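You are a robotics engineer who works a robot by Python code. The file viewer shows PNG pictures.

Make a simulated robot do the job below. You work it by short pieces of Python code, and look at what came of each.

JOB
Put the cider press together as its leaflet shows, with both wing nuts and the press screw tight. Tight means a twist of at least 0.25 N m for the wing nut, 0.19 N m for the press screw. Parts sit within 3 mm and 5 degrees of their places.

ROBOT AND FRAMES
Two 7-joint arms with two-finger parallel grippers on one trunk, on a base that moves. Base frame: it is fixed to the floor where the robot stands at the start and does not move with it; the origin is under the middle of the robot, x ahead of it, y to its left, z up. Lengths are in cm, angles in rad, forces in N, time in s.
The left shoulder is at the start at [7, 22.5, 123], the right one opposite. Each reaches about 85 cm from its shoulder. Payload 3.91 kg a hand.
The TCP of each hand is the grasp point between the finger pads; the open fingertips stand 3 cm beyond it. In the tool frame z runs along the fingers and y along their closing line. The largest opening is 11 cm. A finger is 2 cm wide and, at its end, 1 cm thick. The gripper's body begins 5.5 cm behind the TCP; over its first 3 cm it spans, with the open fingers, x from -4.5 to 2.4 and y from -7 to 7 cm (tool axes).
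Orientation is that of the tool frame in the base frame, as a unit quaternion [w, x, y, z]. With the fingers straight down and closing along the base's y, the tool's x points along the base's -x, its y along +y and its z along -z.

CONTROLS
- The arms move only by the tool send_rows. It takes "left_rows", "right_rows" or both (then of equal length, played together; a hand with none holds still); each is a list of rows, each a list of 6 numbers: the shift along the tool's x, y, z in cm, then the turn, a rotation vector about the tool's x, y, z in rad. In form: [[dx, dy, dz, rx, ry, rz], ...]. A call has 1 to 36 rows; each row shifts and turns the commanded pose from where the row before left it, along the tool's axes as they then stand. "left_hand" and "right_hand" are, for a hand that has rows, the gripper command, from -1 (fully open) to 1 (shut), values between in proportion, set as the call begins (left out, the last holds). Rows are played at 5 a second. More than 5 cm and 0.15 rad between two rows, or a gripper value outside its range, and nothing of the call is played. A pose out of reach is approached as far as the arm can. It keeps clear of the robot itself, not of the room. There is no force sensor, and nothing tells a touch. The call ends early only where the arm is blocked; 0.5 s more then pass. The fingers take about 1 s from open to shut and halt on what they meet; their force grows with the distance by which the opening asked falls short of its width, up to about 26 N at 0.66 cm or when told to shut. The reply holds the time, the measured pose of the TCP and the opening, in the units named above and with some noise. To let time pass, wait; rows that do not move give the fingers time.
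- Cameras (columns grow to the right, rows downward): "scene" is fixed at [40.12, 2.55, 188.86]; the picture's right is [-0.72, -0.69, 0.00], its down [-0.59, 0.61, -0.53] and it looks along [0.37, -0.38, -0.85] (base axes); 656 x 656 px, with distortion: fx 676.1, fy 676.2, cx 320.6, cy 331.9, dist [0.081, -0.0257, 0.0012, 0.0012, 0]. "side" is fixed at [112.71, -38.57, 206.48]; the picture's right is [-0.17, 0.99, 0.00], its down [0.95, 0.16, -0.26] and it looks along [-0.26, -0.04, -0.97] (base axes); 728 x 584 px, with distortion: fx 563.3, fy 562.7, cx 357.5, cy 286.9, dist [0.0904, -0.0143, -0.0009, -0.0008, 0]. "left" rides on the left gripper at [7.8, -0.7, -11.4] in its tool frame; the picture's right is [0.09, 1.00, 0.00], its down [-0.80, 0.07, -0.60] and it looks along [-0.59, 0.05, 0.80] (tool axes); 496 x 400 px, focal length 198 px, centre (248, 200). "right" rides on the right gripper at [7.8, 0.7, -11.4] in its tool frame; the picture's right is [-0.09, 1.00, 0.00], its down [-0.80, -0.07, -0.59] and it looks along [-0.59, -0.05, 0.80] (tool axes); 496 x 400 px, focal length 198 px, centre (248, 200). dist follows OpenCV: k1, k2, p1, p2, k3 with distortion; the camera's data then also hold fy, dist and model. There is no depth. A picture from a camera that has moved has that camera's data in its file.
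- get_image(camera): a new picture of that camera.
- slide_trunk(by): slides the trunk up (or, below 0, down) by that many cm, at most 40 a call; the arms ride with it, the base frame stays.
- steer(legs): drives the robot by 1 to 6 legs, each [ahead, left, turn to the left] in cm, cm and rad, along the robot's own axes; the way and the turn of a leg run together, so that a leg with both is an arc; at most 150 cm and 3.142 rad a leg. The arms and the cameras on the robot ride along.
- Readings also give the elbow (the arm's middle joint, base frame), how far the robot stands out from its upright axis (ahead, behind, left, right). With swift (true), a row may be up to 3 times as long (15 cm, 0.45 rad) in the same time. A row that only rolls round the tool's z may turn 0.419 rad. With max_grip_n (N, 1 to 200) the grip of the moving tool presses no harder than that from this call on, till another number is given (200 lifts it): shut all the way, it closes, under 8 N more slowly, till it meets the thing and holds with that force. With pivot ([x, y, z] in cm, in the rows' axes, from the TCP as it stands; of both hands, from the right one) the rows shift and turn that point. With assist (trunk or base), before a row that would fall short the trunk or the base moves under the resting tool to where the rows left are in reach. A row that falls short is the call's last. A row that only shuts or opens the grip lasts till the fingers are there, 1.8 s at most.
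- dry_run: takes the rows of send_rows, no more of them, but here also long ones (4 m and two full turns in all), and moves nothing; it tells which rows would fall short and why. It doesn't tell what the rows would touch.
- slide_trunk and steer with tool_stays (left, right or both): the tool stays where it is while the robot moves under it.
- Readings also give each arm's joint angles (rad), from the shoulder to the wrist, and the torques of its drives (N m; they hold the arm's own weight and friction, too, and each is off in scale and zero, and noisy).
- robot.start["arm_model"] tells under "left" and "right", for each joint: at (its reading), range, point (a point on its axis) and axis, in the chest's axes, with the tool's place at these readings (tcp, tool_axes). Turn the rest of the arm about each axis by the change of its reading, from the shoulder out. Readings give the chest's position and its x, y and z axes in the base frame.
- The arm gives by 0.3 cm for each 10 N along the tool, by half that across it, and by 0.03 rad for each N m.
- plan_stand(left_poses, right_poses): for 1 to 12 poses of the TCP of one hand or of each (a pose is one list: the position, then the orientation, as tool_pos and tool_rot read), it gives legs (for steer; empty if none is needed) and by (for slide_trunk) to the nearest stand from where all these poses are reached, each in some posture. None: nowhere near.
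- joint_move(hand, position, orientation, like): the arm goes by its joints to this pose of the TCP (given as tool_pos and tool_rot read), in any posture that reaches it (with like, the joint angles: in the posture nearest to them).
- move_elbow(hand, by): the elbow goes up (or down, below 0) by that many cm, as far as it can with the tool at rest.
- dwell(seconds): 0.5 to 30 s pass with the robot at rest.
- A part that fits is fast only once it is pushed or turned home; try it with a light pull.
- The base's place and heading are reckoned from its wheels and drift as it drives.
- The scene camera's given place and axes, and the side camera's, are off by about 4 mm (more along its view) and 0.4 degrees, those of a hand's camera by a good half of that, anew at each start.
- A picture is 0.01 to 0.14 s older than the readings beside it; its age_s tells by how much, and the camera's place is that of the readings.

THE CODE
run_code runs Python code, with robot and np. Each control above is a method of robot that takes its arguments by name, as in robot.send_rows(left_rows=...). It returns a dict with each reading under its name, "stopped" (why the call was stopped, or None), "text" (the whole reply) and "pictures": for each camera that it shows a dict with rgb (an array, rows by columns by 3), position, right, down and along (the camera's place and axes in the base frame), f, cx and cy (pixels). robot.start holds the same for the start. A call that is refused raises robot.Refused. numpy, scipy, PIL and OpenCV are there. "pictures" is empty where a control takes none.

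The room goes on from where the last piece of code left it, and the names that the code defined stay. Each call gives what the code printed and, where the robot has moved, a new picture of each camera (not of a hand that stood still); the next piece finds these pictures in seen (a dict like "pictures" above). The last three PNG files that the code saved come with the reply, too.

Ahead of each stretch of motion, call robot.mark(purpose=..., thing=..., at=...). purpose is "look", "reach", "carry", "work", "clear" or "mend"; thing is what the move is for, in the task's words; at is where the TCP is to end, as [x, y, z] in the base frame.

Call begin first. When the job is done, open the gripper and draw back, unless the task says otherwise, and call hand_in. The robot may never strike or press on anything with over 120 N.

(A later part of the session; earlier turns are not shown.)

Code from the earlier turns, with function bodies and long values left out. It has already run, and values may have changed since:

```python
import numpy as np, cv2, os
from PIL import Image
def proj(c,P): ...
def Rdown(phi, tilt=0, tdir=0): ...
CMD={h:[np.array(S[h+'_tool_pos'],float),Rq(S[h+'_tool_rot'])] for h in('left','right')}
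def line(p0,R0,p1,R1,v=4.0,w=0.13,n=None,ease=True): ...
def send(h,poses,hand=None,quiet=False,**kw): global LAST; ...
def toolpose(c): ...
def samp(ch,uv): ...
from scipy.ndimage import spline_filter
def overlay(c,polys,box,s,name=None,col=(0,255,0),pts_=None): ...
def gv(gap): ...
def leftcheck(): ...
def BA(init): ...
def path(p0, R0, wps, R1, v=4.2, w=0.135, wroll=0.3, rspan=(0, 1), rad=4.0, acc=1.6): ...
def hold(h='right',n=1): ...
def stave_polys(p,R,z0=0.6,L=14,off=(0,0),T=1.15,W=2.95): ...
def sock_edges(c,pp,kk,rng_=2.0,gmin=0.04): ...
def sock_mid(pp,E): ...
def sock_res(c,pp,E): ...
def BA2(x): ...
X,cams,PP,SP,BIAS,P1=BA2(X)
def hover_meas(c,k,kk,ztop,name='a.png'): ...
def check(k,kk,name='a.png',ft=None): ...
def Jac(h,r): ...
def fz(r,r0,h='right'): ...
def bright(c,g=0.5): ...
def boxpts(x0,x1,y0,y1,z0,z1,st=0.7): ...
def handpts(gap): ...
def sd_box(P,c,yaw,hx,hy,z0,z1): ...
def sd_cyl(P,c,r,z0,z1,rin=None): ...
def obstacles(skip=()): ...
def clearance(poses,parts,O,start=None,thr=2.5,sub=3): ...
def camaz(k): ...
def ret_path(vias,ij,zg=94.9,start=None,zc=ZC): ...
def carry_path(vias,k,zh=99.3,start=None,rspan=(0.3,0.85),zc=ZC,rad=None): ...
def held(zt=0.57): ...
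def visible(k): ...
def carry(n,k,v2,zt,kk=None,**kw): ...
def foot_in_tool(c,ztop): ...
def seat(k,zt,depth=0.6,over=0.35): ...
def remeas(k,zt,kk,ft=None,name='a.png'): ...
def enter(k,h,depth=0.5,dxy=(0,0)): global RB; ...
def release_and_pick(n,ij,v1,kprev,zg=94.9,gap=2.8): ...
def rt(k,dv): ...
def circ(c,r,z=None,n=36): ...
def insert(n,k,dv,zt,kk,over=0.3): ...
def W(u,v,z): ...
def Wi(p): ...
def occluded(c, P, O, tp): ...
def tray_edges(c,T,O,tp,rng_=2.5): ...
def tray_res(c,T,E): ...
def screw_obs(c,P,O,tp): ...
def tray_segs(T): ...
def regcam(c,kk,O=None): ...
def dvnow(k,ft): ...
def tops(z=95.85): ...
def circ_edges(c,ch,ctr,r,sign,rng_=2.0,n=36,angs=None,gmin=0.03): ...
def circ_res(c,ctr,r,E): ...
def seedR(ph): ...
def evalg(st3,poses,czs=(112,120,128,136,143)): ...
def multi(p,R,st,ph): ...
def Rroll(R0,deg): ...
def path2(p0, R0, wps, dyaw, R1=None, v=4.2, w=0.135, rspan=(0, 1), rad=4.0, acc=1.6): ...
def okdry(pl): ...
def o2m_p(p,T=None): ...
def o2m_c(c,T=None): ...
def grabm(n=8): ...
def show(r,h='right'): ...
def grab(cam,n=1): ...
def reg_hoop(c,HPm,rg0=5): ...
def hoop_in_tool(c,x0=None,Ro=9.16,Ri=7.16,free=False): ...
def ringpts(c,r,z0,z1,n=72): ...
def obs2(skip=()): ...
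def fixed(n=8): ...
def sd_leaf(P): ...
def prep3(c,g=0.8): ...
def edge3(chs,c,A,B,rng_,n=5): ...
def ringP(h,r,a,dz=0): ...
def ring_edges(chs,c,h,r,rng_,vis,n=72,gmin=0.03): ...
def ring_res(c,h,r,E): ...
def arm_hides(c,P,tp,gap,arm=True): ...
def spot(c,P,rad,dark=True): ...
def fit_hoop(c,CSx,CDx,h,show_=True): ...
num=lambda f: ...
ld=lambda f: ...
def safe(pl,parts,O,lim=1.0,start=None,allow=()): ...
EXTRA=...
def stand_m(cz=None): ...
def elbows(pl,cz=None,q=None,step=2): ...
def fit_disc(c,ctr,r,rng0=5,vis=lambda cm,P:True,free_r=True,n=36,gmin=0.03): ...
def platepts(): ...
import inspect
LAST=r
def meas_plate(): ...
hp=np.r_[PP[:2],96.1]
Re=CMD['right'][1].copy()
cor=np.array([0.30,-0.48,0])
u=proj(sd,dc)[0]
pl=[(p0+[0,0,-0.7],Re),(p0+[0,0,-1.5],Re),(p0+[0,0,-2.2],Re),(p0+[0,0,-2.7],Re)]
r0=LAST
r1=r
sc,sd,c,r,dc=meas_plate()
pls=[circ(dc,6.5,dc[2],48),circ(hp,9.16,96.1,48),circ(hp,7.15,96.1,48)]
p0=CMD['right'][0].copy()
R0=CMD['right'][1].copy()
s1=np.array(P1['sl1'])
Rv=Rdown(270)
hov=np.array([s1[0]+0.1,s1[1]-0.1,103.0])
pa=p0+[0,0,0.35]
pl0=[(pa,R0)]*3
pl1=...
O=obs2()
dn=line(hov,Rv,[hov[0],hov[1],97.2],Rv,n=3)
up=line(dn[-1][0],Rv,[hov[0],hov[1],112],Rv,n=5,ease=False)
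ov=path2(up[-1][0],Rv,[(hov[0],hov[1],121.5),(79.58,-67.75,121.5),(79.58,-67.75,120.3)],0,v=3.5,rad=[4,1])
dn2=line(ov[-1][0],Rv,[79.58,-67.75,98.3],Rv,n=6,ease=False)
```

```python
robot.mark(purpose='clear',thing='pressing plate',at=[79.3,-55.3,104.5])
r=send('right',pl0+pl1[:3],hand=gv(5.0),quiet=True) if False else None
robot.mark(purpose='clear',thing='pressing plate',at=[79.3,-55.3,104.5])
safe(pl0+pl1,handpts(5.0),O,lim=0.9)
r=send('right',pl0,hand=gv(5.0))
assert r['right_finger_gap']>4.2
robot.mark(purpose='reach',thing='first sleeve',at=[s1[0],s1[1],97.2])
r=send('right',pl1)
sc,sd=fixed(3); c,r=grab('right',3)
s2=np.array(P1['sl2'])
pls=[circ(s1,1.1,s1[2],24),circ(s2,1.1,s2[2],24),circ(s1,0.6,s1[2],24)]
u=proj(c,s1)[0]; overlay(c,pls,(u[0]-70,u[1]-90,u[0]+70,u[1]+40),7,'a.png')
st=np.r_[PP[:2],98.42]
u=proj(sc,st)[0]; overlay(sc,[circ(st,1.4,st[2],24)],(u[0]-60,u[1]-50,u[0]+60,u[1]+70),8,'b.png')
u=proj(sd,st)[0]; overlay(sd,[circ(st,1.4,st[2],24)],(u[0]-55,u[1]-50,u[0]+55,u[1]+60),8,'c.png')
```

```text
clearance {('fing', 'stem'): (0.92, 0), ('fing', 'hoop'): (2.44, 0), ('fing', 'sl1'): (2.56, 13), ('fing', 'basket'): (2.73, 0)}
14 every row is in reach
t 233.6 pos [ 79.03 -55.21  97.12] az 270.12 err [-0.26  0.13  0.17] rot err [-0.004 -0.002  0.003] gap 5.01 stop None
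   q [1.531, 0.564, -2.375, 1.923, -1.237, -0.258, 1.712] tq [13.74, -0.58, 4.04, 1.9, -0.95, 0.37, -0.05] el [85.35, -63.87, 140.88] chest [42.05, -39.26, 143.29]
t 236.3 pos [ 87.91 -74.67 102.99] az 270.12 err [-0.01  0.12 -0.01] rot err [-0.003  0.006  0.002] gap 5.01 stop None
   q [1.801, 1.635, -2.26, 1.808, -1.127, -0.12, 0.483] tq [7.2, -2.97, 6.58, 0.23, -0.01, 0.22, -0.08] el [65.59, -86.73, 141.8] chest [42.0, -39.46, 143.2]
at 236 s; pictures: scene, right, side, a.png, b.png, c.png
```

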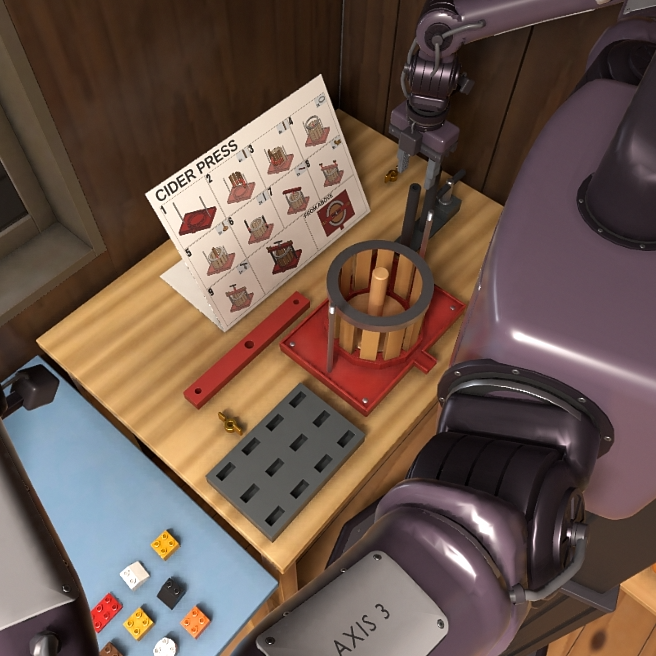

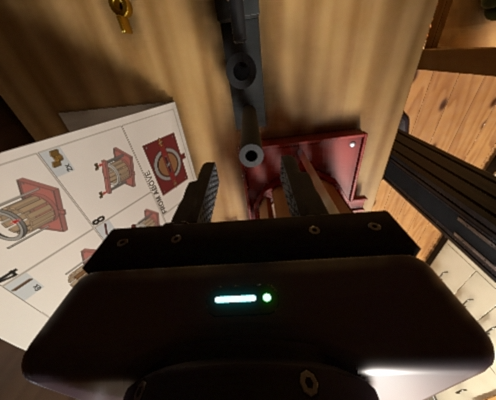

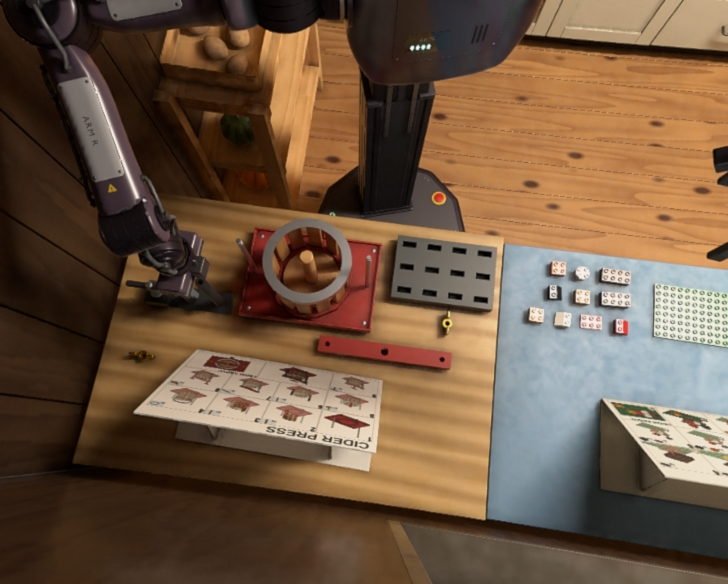

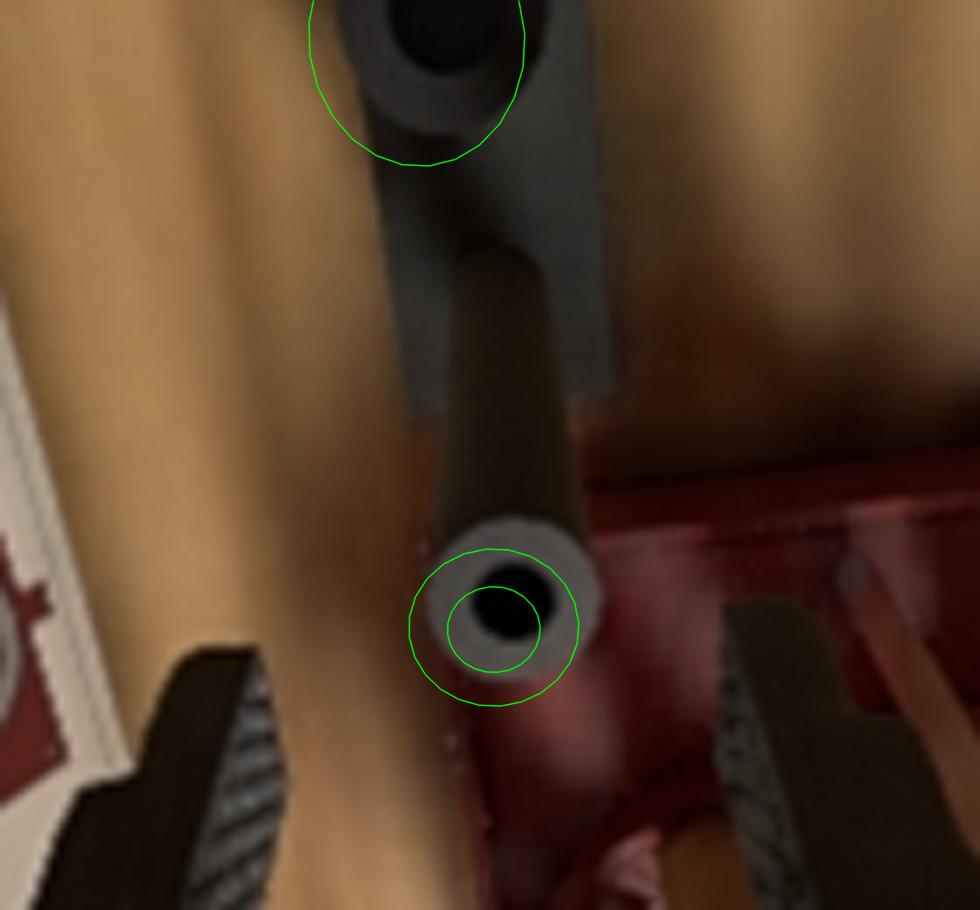

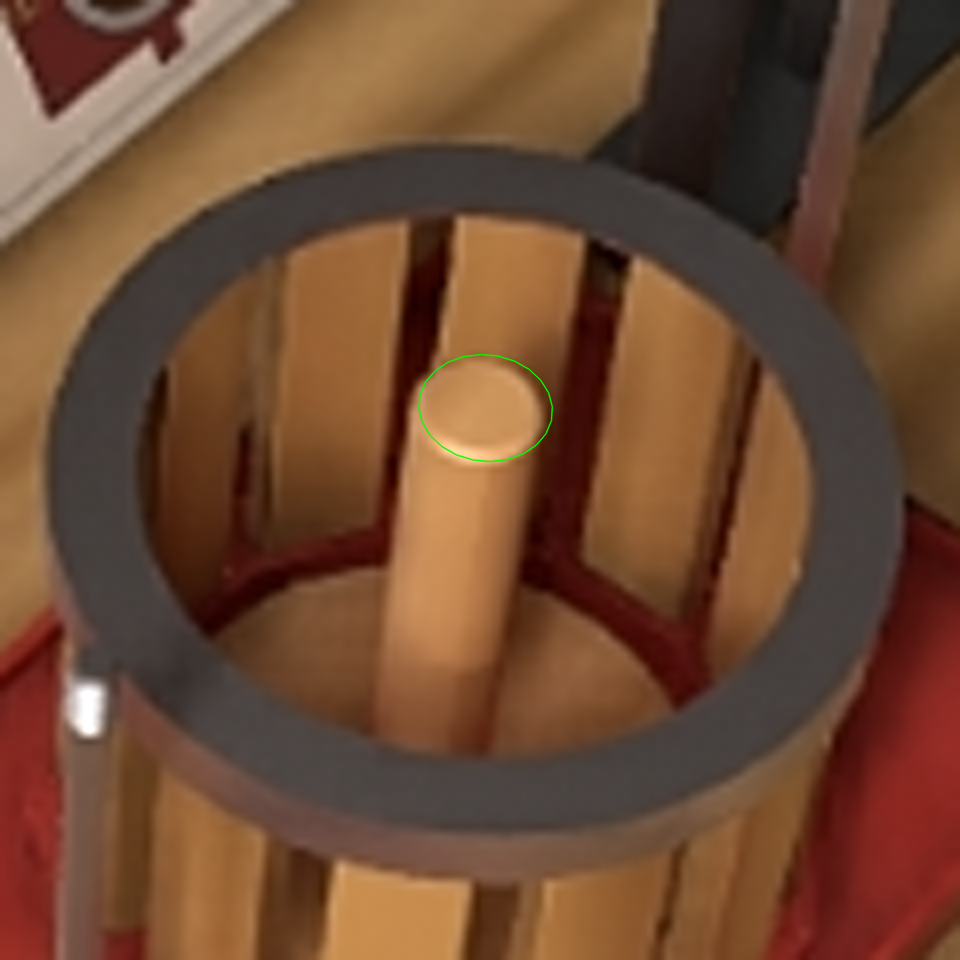

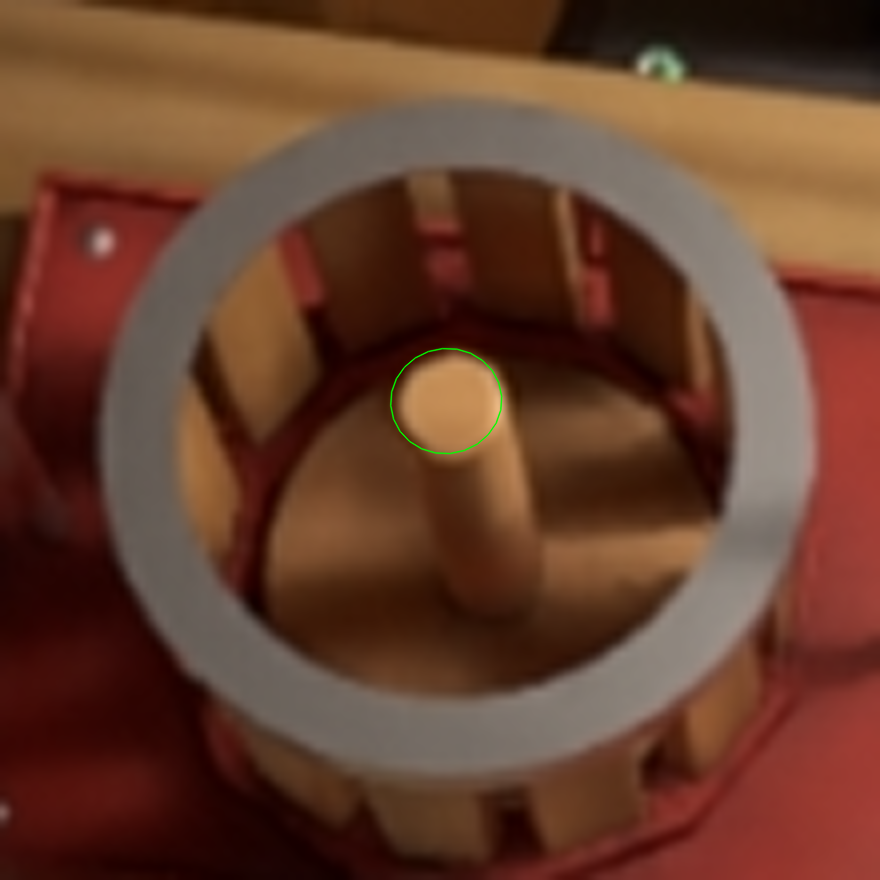

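```python
c,r=grab('right',6); p,R=toolpose(c); print(p)
g=np.array([s1[0]-0.25,s1[1]-0.38,s1[2]])
print('outer',fit_disc(c,g,1.12,rng0=2,gmin=0.01)); print('bore',fit_disc(c,g,0.55,rng0=1.5,gmin=0.01))
g2=np.array([s2[0]-0.25,s2[1]-0.3,s2[2]])
print('outer2',fit_disc(c,g2,1.12,rng0=2,gmin=0.005)); print('bore2',fit_disc(c,g2,0.55,rng0=1.5,gmin=0.005))
cc,tp,d,n,med=regcam(c,[],obs2(['leaf','wallR','wallB','table']));print(d,n,med)
print('reg outer',fit_disc(cc,s1,1.12,rng0=3,gmin=0.01)); print('reg bore',fit_disc(cc,s1,0.55,rng0=2.5,gmin=0.01))
b=dict(c); b['rgb']=np.clip((c['rgb']/255.)**0.5*255*1.2,0,255).astype(np.uint8)
overlay(b,[circ(g,1.12,80.7,24)],(200,0,320,180),6,'a.png')
```

```text
[ 87.803 -74.666 102.929]
outer (array([ 87.529, -75.04 ,  97.719]), np.float64(1.1089196044359881), 36, np.float64(0.07064287924968808))
bore (array([ 87.529, -75.044,  97.719]), np.float64(0.504110684803261), 36, np.float64(0.08772951997105867))
outer2 (array([ 87.767, -81.445,  97.717]), np.float64(1.0742134622969226), 34, np.float64(0.11765071241388432))
bore2 (array([ 87.74 , -81.442,  97.717]), np.float64(0.5574565192346527), 32, np.float64(0.0772188608278602))
[ 0.092  0.049 -0.031 -0.    -0.001 -0.002] (0, 4, 1) 0.5882935364930109
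reg outer (array([ 87.631, -74.929,  97.719]), np.float64(1.1047118621224599), 36, np.float64(0.06815107012215141))
reg bore (array([ 87.632, -74.933,  97.719]), np.float64(0.5023109371477783), 36, np.float64(0.07321400985539082))
(c, g=0.5)
at 236 s; pictures: a.png
```

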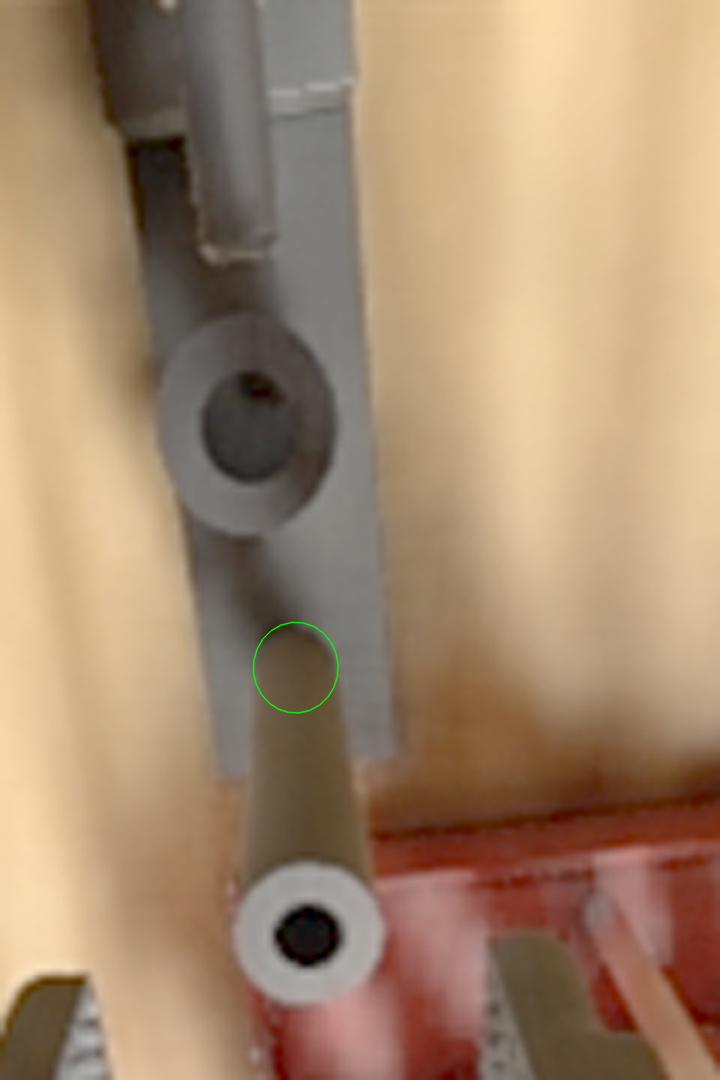

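```python
p0=CMD['right'][0].copy(); Rv=CMD['right'][1].copy()
t=p0+[-0.24,-0.25,-5.9]
pl=[(p0+[-0.12,-0.12,-0.8],Rv),(p0+[-0.22,-0.23,-2.4],Rv),(p0+[-0.24,-0.25,-4.2],Rv),(p0+[-0.24,-0.25,-5.4],Rv),(t,Rv)]
safe(pl,handpts(5.0),obs2(),lim=0.8)
r=send('right',pl); RB=r
c,_=grab('right',3); p,R=toolpose(c)
g=np.r_[p[:2],p[2]+0.45]
o=fit_disc(c,g,1.1,rng0=4,gmin=0.01); print(p,o,fit_disc(c,g,0.55,rng0=3,gmin=0.01))
overlay(c,[circ(g,1.1,g[2],24)],(190,90,310,230),6,'a.png')
if np.linalg.norm(o[0][:2]-p[:2])<0.3:
    r=send('right',hold(),hand=1.0); print('fz',fz(r,RB))
    c,_=grab('right',3); p,R=toolpose(c);g=np.r_[p[:2],p[2]+0.45]
    print(p,fit_disc(c,g,1.1,rng0=3,gmin=0.01),fit_disc(c,g,0.55,rng0=3,gmin=0.01))
    overlay(bright(c,0.6),[circ(g,1.1,g[2],24),circ(g,1.1,g[2]-17,24)],(190,90,310,230),6,'b.png')
```

```text
clearance {('fing', 'sl1'): (1.26, 2)}
5 every row is in reach
t 237.8 pos [ 87.59 -74.87  97.17] az 270.12 err [-0.09  0.16  0.07] rot err [-0.001  0.004  0.002] gap 5.01 stop None
   q [1.641, 1.52, -2.328, 1.717, -0.888, -0.091, 0.497] tq [8.13, -0.77, 5.91, 0.01, -0.02, 0.2, -0.1] el [68.53, -85.65, 142.04] chest [41.96, -39.49, 143.01]
[ 87.526 -74.983  97.262] (array([ 87.575, -75.059,  97.712]), np.float64(1.1073988651420654), 36, np.float64(0.17442846167526072)) (array([ 87.586, -75.054,  97.712]), np.float64(0.5144018517779864), 36, np.float64(0.05423340621318424))
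t 239.1 pos [ 87.57 -74.9   97.2 ] az 270.12 err [-0.11  0.13  0.1 ] rot err [0.    0.006 0.002] gap 2.07 stop None
   q [1.641, 1.52, -2.328, 1.717, -0.89, -0.089, 0.496] tq [7.59, -0.96, 5.56, 0.21, -0.03, 0.2, -0.09] el [68.53, -85.65, 142.04] chest [41.96, -39.49, 143.03]
fz 1.7
[ 87.492 -74.983  97.155] (array([ 87.473, -75.071,  97.605]), np.float64(1.1088094292022672), 34, np.float64(0.1547425110457861)) (array([ 87.481, -75.075,  97.605]), np.float64(0.5143935100141617), 36, np.float64(0.06234274265886965))
at 239 s; pictures: scene, right, side, a.png, b.png
```

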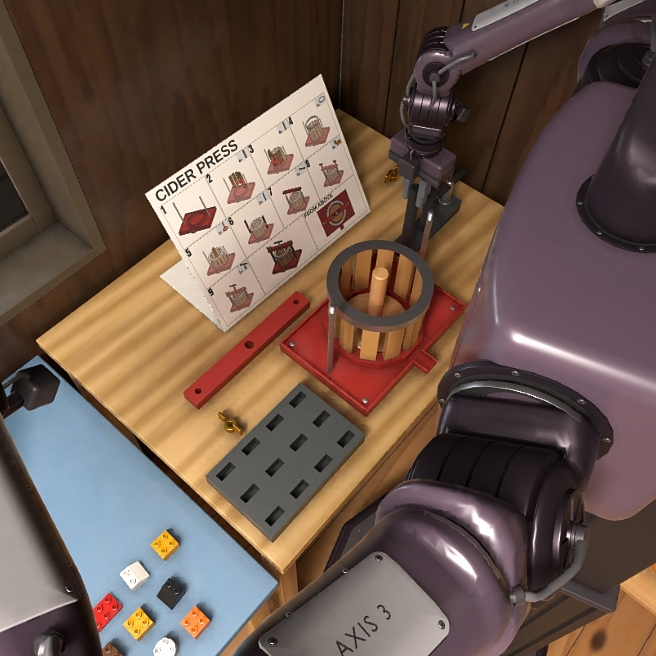

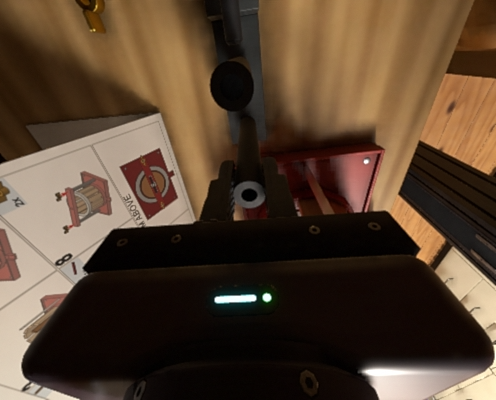

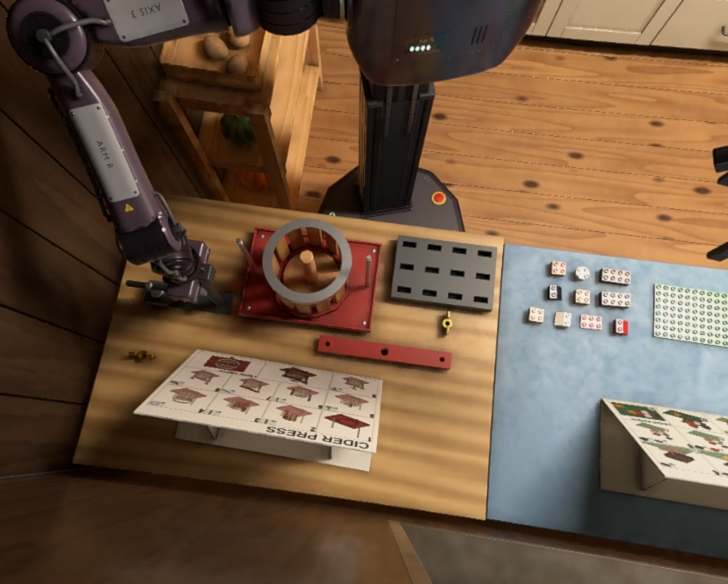

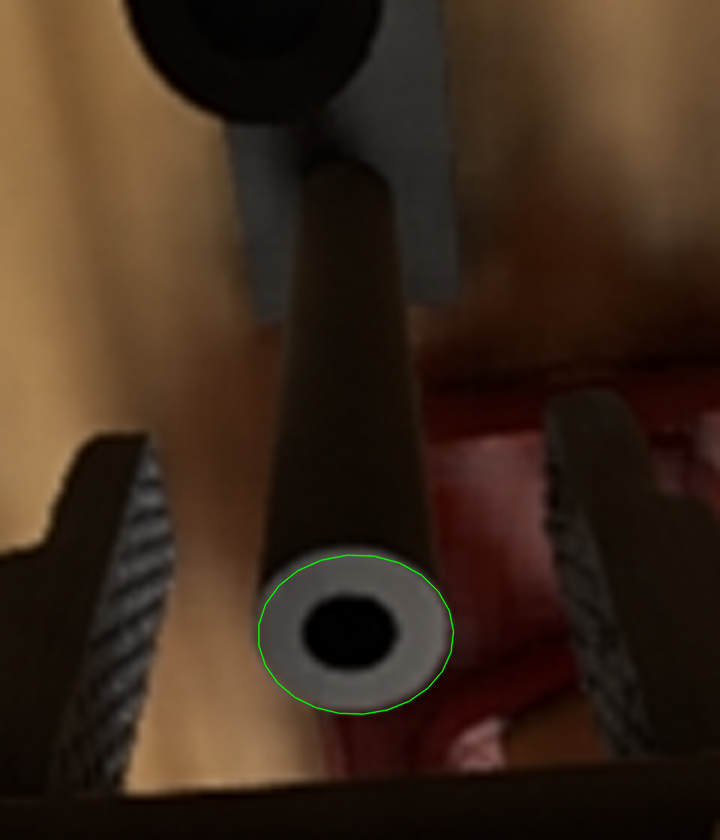

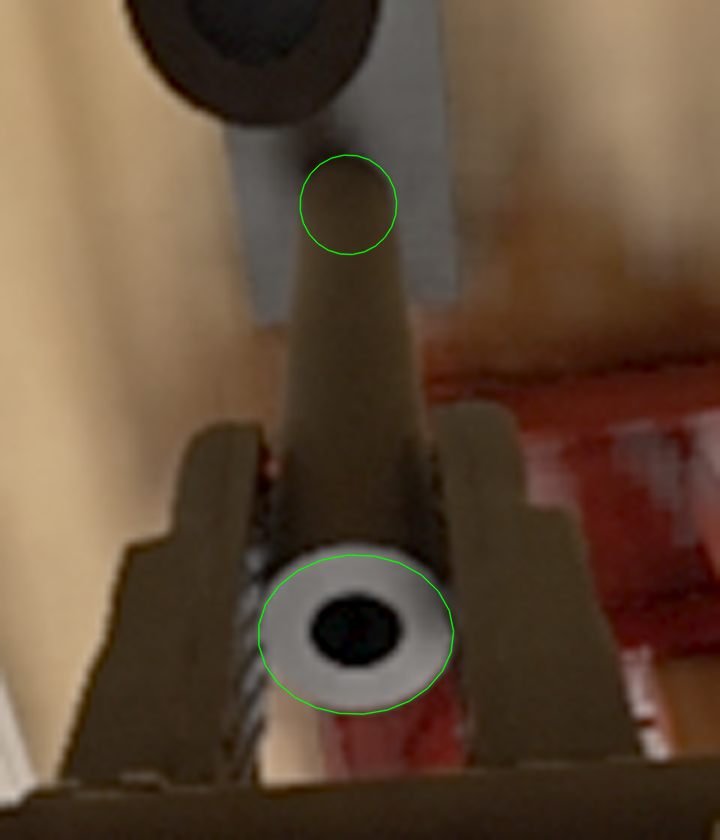

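```python
def slpts(L=16.65,r=1.1):
    a=np.linspace(0,2*np.pi,12,endpoint=False)
    return np.array([[r*np.cos(t)+0.05,r*np.sin(t),z] for z in np.linspace(-0.4,L,18) for t in a]+[[0,0,L]])
parts=dict(handpts(2.2)); parts['sleeve']=slpts()
rR=np.array(P1['rodRtop']); rL=np.array(P1['rodLtop']); print(rR,rL)
p0=CMD['right'][0].copy(); Rv=CMD['right'][1].copy()
e=np.array([79.58-0.15,-67.75-0.15,120.6])
pl=[(p0+[0,0,0.5],Rv),(p0+[0,0,1.6],Rv),(p0+[0,0,3.2],Rv),(p0+[0,0,5.2],Rv)]
pl2=path2(pl[-1][0],Rv,[(p0[0],p0[1],121.6),(e[0],e[1],121.4),e],0,v=3.5,rad=[6,0.8],acc=3.0)
pl+=pl2
for q in pl: print(q[0],end=';')
safe(pl,parts,obs2(['sl1']),lim=0.8)
robot.mark(purpose='carry',thing='first sleeve',at=[79.58,-67.75,98.4])
r=send('right',pl); print('fz',fz(r,RB))
```

```text
[ 79.65  -67.76  102.838] [ 78.632 -42.25  102.841]
[ 87.68  -75.037  97.6  ];[ 87.68  -75.037  98.7  ];[ 87.68  -75.037 100.3  ];[ 87.68  -75.037 102.3  ];[ 87.68  -75.037 103.847];[ 87.68  -75.037 107.005];[ 87.68  -75.037 110.189];[ 87.68  -75.037 113.374];[ 87.648 -75.01  116.558];[ 86.947 -74.403 119.569];[ 84.997 -72.716 121.303];[ 82.6   -70.643 121.477];[ 80.213 -68.577 121.419];[ 79.43 -67.9  120.6 ];clearance {('sleeve', 'table'): (0.67, 0), ('sleeve', 'rodR'): (1.1, 13)}
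Traceback (most recent call last):
  File "code92", line 12, in <module>
    safe(pl,parts,obs2(['sl1']),lim=0.8)
    ~~~~^^^^^^^^^^^^^^^^^^^^^^^^^^^^^^^^
  File "code71", line 4, in safe
    assert all(v[0]>=lim or k in allow for k,v in cl.items()),'too close'
           ~~~^^^^^^^^^^^^^^^^^^^^^^^^^^^^^^^^^^^^^^^^^^^^^^^
AssertionError: too close
at 239 s; pictures: none, as the robot has not moved
```

```python
safe(pl,parts,obs2(['sl1','table']),lim=0.8)
robot.mark(purpose='carry',thing='first sleeve',at=[79.58,-67.75,98.4])
r=send('right',pl); print('fz',fz(r,RB))
sc,sd=fixed(6); c,r=grab('right',8); p,R=toolpose(c)
ft=p+R@np.array([0.05,0,16.65]); print(p,ft)
pls=[circ(ft,1.1,ft[2],24),circ(rR,0.5,102.9,24)]
overlay(bright(c,0.6),pls,(210,80,290,170),11,'a.png')
u=proj(sc,rR)[0]; overlay(bright(sc,0.6),pls,(u[0]-30,u[1]-45,u[0]+30,u[1]+35),12,'b.png')
u=proj(sd,rR)[0]; overlay(bright(sd,0.6),pls,(u[0]-40,u[1]-40,u[0]+30,u[1]+35),12,'c.png')
```

```text
clearance {('sleeve', 'rodR'): (1.1, 13)}
14 every row is in reach
t 242.9 pos [ 79.27 -67.63 120.85] az 270.12 err [-0.16  0.27  0.25] rot err [0.    0.006 0.002] gap 2.07 stop None
   q [0.559, 2.121, -0.632, 2.449, -1.211, 0.29, 0.948] tq [4.41, 8.67, 5.15, -3.23, -0.18, 0.29, -0.13] el [58.47, -85.1, 156.4] chest [41.91, -39.5, 143.05]
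fz -7.2
[ 79.153 -67.714 120.829] [ 79.059 -67.744 104.179]
at 243 s; pictures: scene, right, side, a.png, b.png, c.png
```

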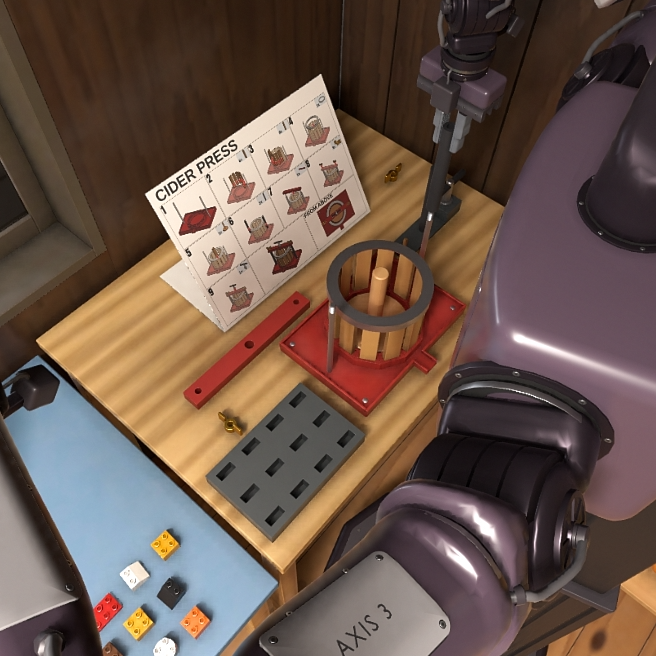

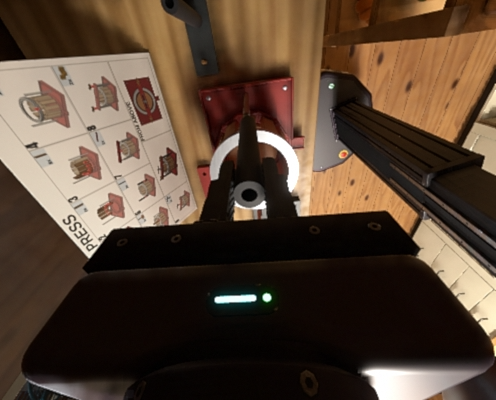

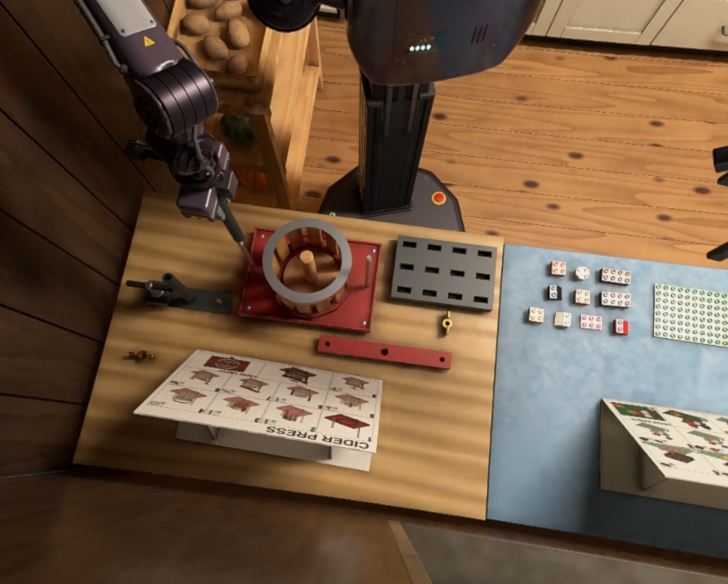

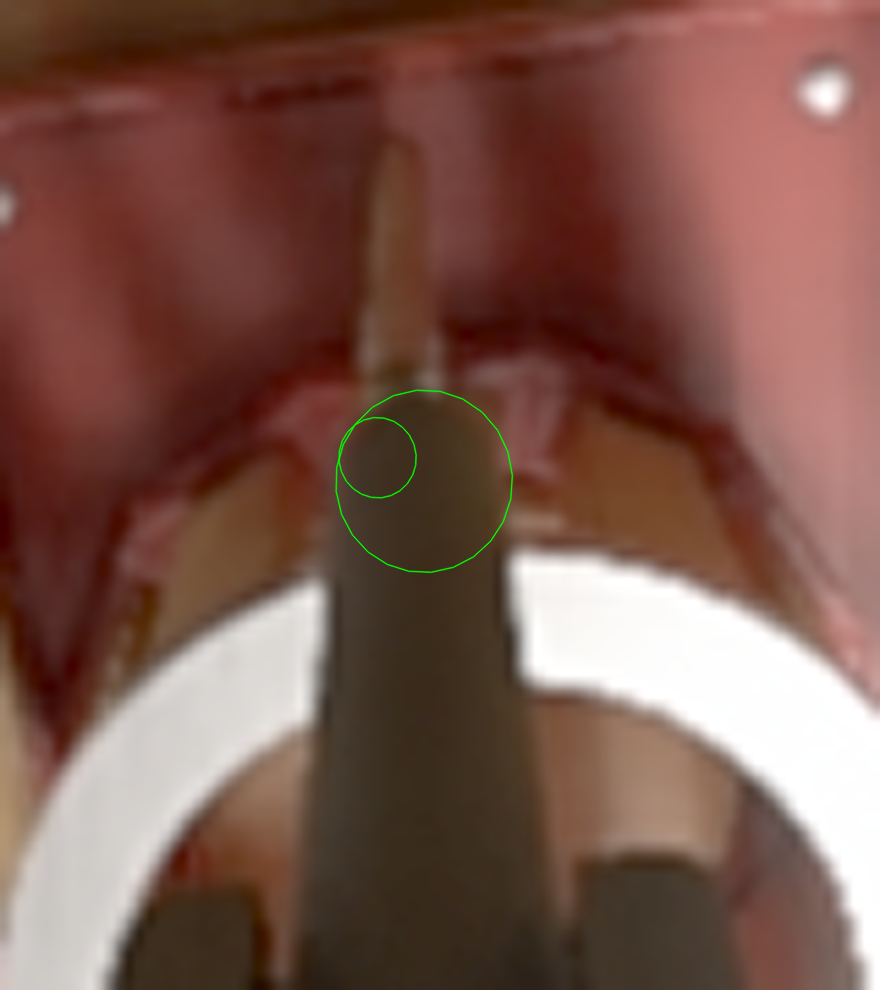

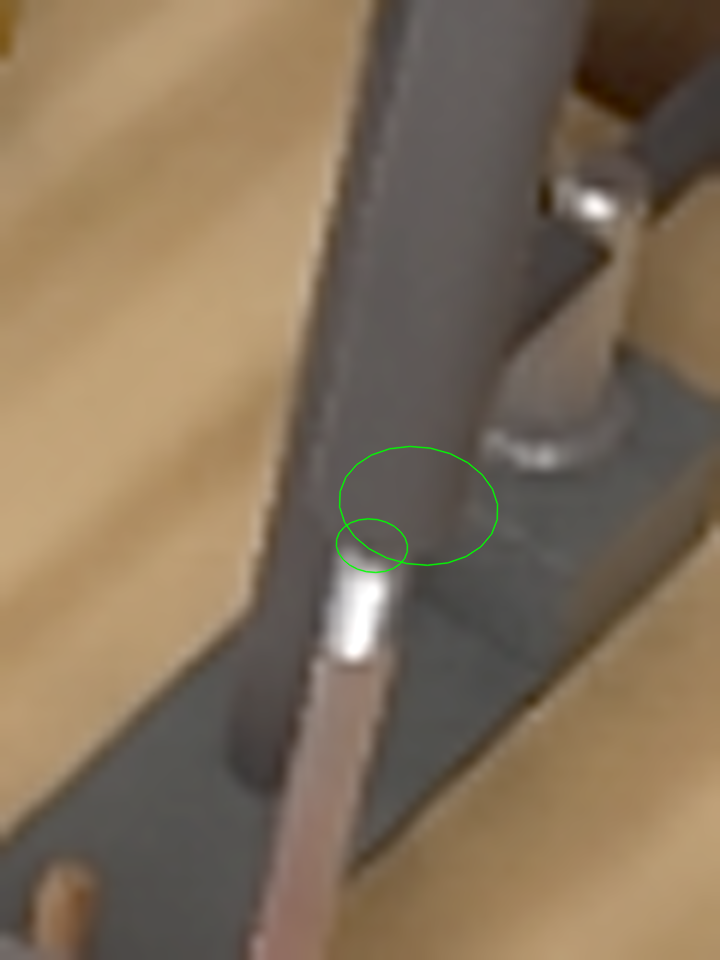

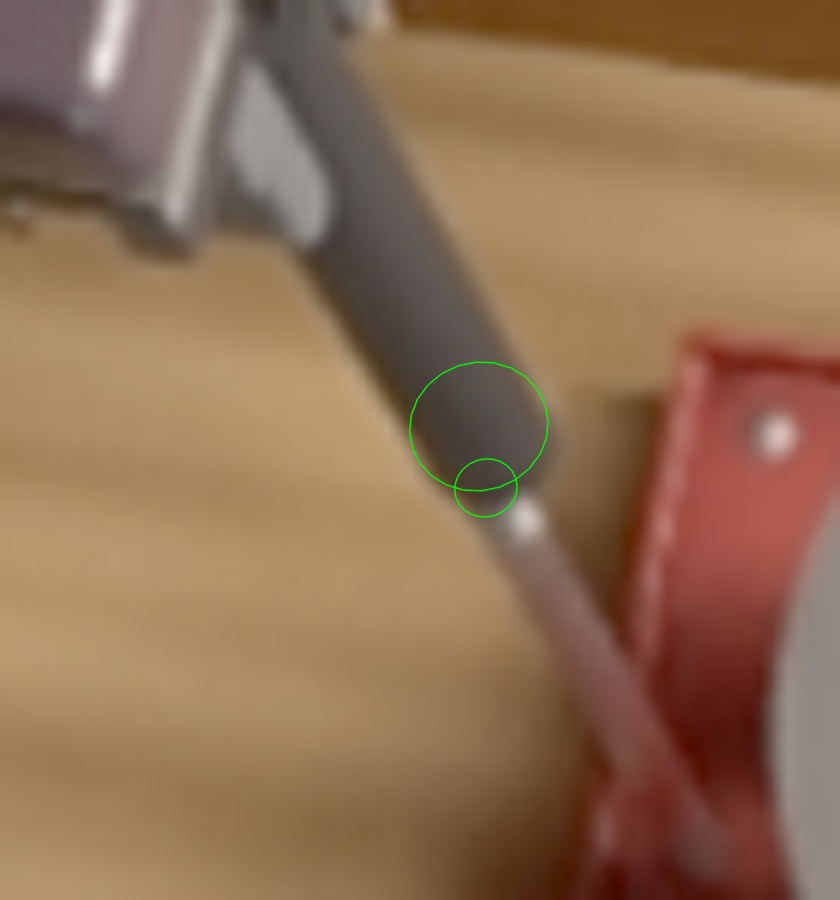

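```python
from scipy.ndimage import map_coordinates
def rectv(c,xy,z0,z1,half=2.5,res=0.025,zres=0.05):
    d=np.array(xy[:2])-c['position'][:2]; d/=np.linalg.norm(d); n=np.array([d[1],-d[0]])  # n: to the right as seen
    s=np.arange(-half,half+1e-9,res); z=np.arange(z1,z0-1e-9,-zres)
    S,Z=np.meshgrid(s,z); P=np.stack([xy[0]+S*n[0],xy[1]+S*n[1],Z],-1).reshape(-1,3)
    uv=proj(c,P); im=np.stack([samp(spline_filter(c['rgb'][...,k].astype(float),3),uv).reshape(S.shape) for k in range(3)],-1)
    return im,s,z,n
def edges_in(im,s,z,za,zb,s0,r,w=0.45,g=0.8):
    m=(z>=za)&(z<=zb); pr=(np.clip(im[m],0,255)/255.)**g; pr=pr.mean(0); k=4
    gg=np.linalg.norm(pr[2*k:]-pr[:-2*k],axis=1); sm=s[k:-k]; out=[]
    for e in (s0-r,s0+r):
        mm=np.where(np.abs(sm-e)<w)[0]; i=mm[np.argmax(gg[mm])]
        out.append((sm[i] if mm[0]<i<mm[-1] else np.nan,gg[i]))
    return out
def showrect(cs,xy,z0,z1,name,g=0.6,half=2.5):
    ims=[]
    for c in cs:
        im,s,z,n=rectv(c,xy,z0,z1,half=half,res=1/64,zres=1/36); im=((np.clip(im,0,255)/255.)**g*255).astype(np.uint8).copy()
        for sv in (-1.1,-0.5,0,0.5,1.1):
            j=int(round((sv+half)*64)); im[::6,j]=(0,255,0)
        for zv in range(int(z0)+1,int(z1)+1):
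            i=int(round((z1-zv)*36)); im[min(i,len(im)-1),:12]=(255,255,0)
            if zv%2==0: cv2.putText(im,str(zv),(14,i+4),0,0.4,(255,255,0),1)
        ims.append(im)
    Image.fromarray(np.hstack(ims)).save(name)
showrect([c,sc,sd],rR,92,118,'a.png')
for nm,cm in (('hand',c),('scene',sc),('side',sd)):
    im,s,z,n=rectv(cm,rR,88,120); print(nm,'n',n)
    for za in range(90,118,2):
        rr=0.5 if za<101 else 1.1
        s0=0 if za<101 else (ft[:2]-rR[:2])@n*0.5
        (a,ga),(b,gb)=edges_in(im,s,z,za,za+2,s0,rr)
        print('  z',za+1,'L %.2f (%.2f) R %.2f (%.2f) mid %.3f w %.2f'%(a,ga,b,gb,(a+b)/2,(b-a)/2))
```

```text
hand n [ 0.992 -0.129]
  z 91 L -0.08 (0.05) R 0.25 (0.12) mid 0.087 w 0.16
  z 93 L nan (0.05) R 0.25 (0.10) mid nan w nan
  z 95 L nan (0.13) R 0.32 (0.18) mid nan w nan
  z 97 L nan (0.19) R 0.32 (0.24) mid nan w nan
  z 99 L -0.90 (0.17) R 0.27 (0.11) mid -0.313 w 0.59
  z 101 L nan (0.05) R nan (0.08) mid nan w nan
  z 103 L -1.53 (0.12) R 0.42 (0.10) mid -0.550 w 0.97
  z 105 L -1.55 (0.16) R 0.40 (0.08) mid -0.575 w 0.97
  z 107 L -1.55 (0.79) R 0.80 (0.14) mid -0.375 w 1.17
  z 109 L -1.55 (1.10) R 0.50 (0.97) mid -0.525 w 1.02
  z 111 L -1.55 (0.60) R 0.52 (1.01) mid -0.513 w 1.04
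  z 113 L -1.58 (0.19) R 0.55 (0.48) mid -0.513 w 1.06
  z 115 L -1.55 (0.20) R 0.55 (0.20) mid -0.500 w 1.05
  z 117 L -1.45 (0.06) R 0.70 (0.18) mid -0.375 w 1.07
scene n [-0.872 -0.49 ]
  z 91 L -0.43 (0.05) R 0.60 (0.10) mid 0.087 w 0.51
  z 93 L -0.43 (0.31) R 0.62 (0.14) mid 0.100 w 0.52
  z 95 L -0.43 (0.25) R 0.62 (0.11) mid 0.100 w 0.52
  z 97 L -0.43 (0.28) R 0.62 (0.25) mid 0.100 w 0.52
  z 99 L -0.43 (0.36) R 0.62 (0.31) mid 0.100 w 0.52
  z 101 L -0.40 (0.48) R 0.30 (0.59) mid -0.050 w 0.35
  z 103 L nan (0.19) R 1.15 (0.03) mid nan w nan
  z 105 L -1.08 (0.10) R 1.15 (0.11) mid 0.037 w 1.11
  z 107 L -1.05 (0.06) R 1.35 (0.08) mid 0.150 w 1.20
  z 109 L -1.10 (0.08) R nan (0.11) mid nan w nan
  z 111 L -1.05 (0.12) R 1.27 (0.12) mid 0.112 w 1.16
  z 113 L -1.05 (0.18) R 1.22 (0.15) mid 0.087 w 1.14
  z 115 L -1.08 (0.18) R 1.20 (0.10) mid 0.062 w 1.14
  z 117 L -1.25 (0.14) R 1.72 (0.20) mid 0.237 w 1.49
side n [-0.656  0.755]
  z 91 L -0.48 (0.08) R 0.57 (0.13) mid 0.050 w 0.52
  z 93 L -0.90 (0.04) R 0.55 (0.11) mid -0.175 w 0.72
  z 95 L -0.50 (0.05) R 0.57 (0.21) mid 0.037 w 0.54
  z 97 L -0.50 (0.11) R 0.55 (0.19) mid 0.025 w 0.52
  z 99 L -0.48 (0.15) R 0.55 (0.15) mid 0.037 w 0.51
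  z 101 L -0.48 (0.18) R 0.52 (0.34) mid 0.025 w 0.50
  z 103 L -0.53 (0.27) R 1.35 (0.07) mid 0.412 w 0.94
  z 105 L -0.65 (0.36) R 1.40 (0.20) mid 0.375 w 1.02
  z 107 L -0.65 (0.41) R 1.42 (0.20) mid 0.387 w 1.04
  z 109 L -0.68 (0.38) R 1.42 (0.19) mid 0.375 w 1.05
  z 111 L -0.68 (0.33) R 1.42 (0.18) mid 0.375 w 1.05
  z 113 L -0.70 (0.25) R 1.42 (0.22) mid 0.362 w 1.06
  z 115 L -0.50 (0.23) R 1.42 (0.16) mid 0.462 w 0.96
  z 117 L -0.68 (0.25) R 1.40 (0.11) mid 0.362 w 1.04
at 243 s; pictures: a.png
```

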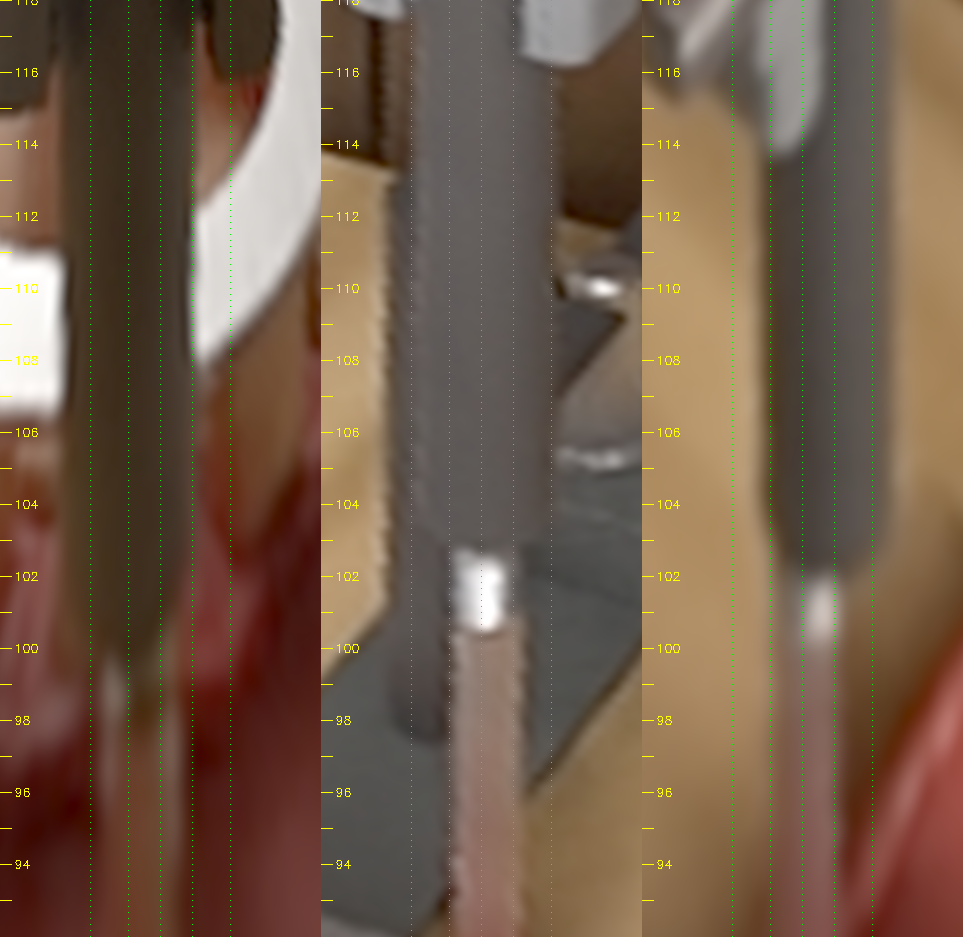

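```python
def lat_report(cams,rod,zf,s_guess=(0,0)):
    for nm,cm in cams:
        im,s,z,n=rectv(cm,rod,88,120); o=[];o2=[]
        for za in np.arange(92,100,2):
            (a,ga),(b,gb)=edges_in(im,s,z,za,za+2,s_guess[0] if nm=='hand' else 0.05,0.55,w=0.35); o.append('%.2f/%.2f'%((a+b)/2,(b-a)/2))
        for za in np.arange(zf+0.5,zf+12,2):
            (a,ga),(b,gb)=edges_in(im,s,z,za,za+2,s_guess[1] if nm=='hand' else 0.05,1.08,w=0.35); o2.append('%.2f/%.2f'%((a+b)/2,(b-a)/2))
        print(nm,n,'rod',o,'\n      sleeve',o2)
p0=CMD['right'][0].copy(); cor=np.array([0.15,-0.27,0])
r=send('right',[(p0+cor*0.8+[0,0,-0.35],Rv),(p0+cor+[0,0,-0.75],Rv),(p0+cor+[0,0,-1.0],Rv)]); RH=r
sc,sd=fixed(6); c,r=grab('right',8); p,R=toolpose(c); print(p)
showrect([c,sc,sd],rR,92,118,'a.png'); lat_report((('hand',c),('scene',sc),('side',sd)),rR,103.3,(-0.3,-0.3))
```

```text
t 243.8 pos [ 79.4  -68.   119.82] az 270.12 err [-0.18  0.17  0.22] rot err [-0.003  0.006  0.002] gap 2.07 stop None
   q [0.545, 2.108, -0.67, 2.438, -1.187, 0.248, 0.935] tq [3.22, 7.51, 5.03, -2.83, -0.03, 0.22, -0.11] el [58.72, -85.36, 156.2] chest [41.93, -39.44, 143.14]
[ 79.256 -67.922 119.801]
hand [ 0.993 -0.116] rod ['-0.24/0.54', '-0.25/0.55', '-0.24/0.54', 'nan/nan'] 
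      sleeve ['-0.33/1.17', '-0.40/1.05', '-0.38/1.07', '-0.40/1.07', '-0.38/1.10', '-0.38/1.05']
scene [-0.872 -0.49 ] rod ['0.10/0.52', '0.10/0.52', '0.10/0.52', '0.10/0.52'] 
      sleeve ['nan/nan', 'nan/nan', 'nan/nan', 'nan/nan', '0.17/1.12', '0.17/1.12']
side [-0.656  0.755] rod ['nan/nan', '0.02/0.55', '0.05/0.52', '0.04/0.51'] 
      sleeve ['0.12/1.02', '0.11/1.04', '0.11/1.04', '0.11/1.04', '0.09/1.06', '0.16/0.99']
at 244 s; pictures: scene, right, side, a.png
```

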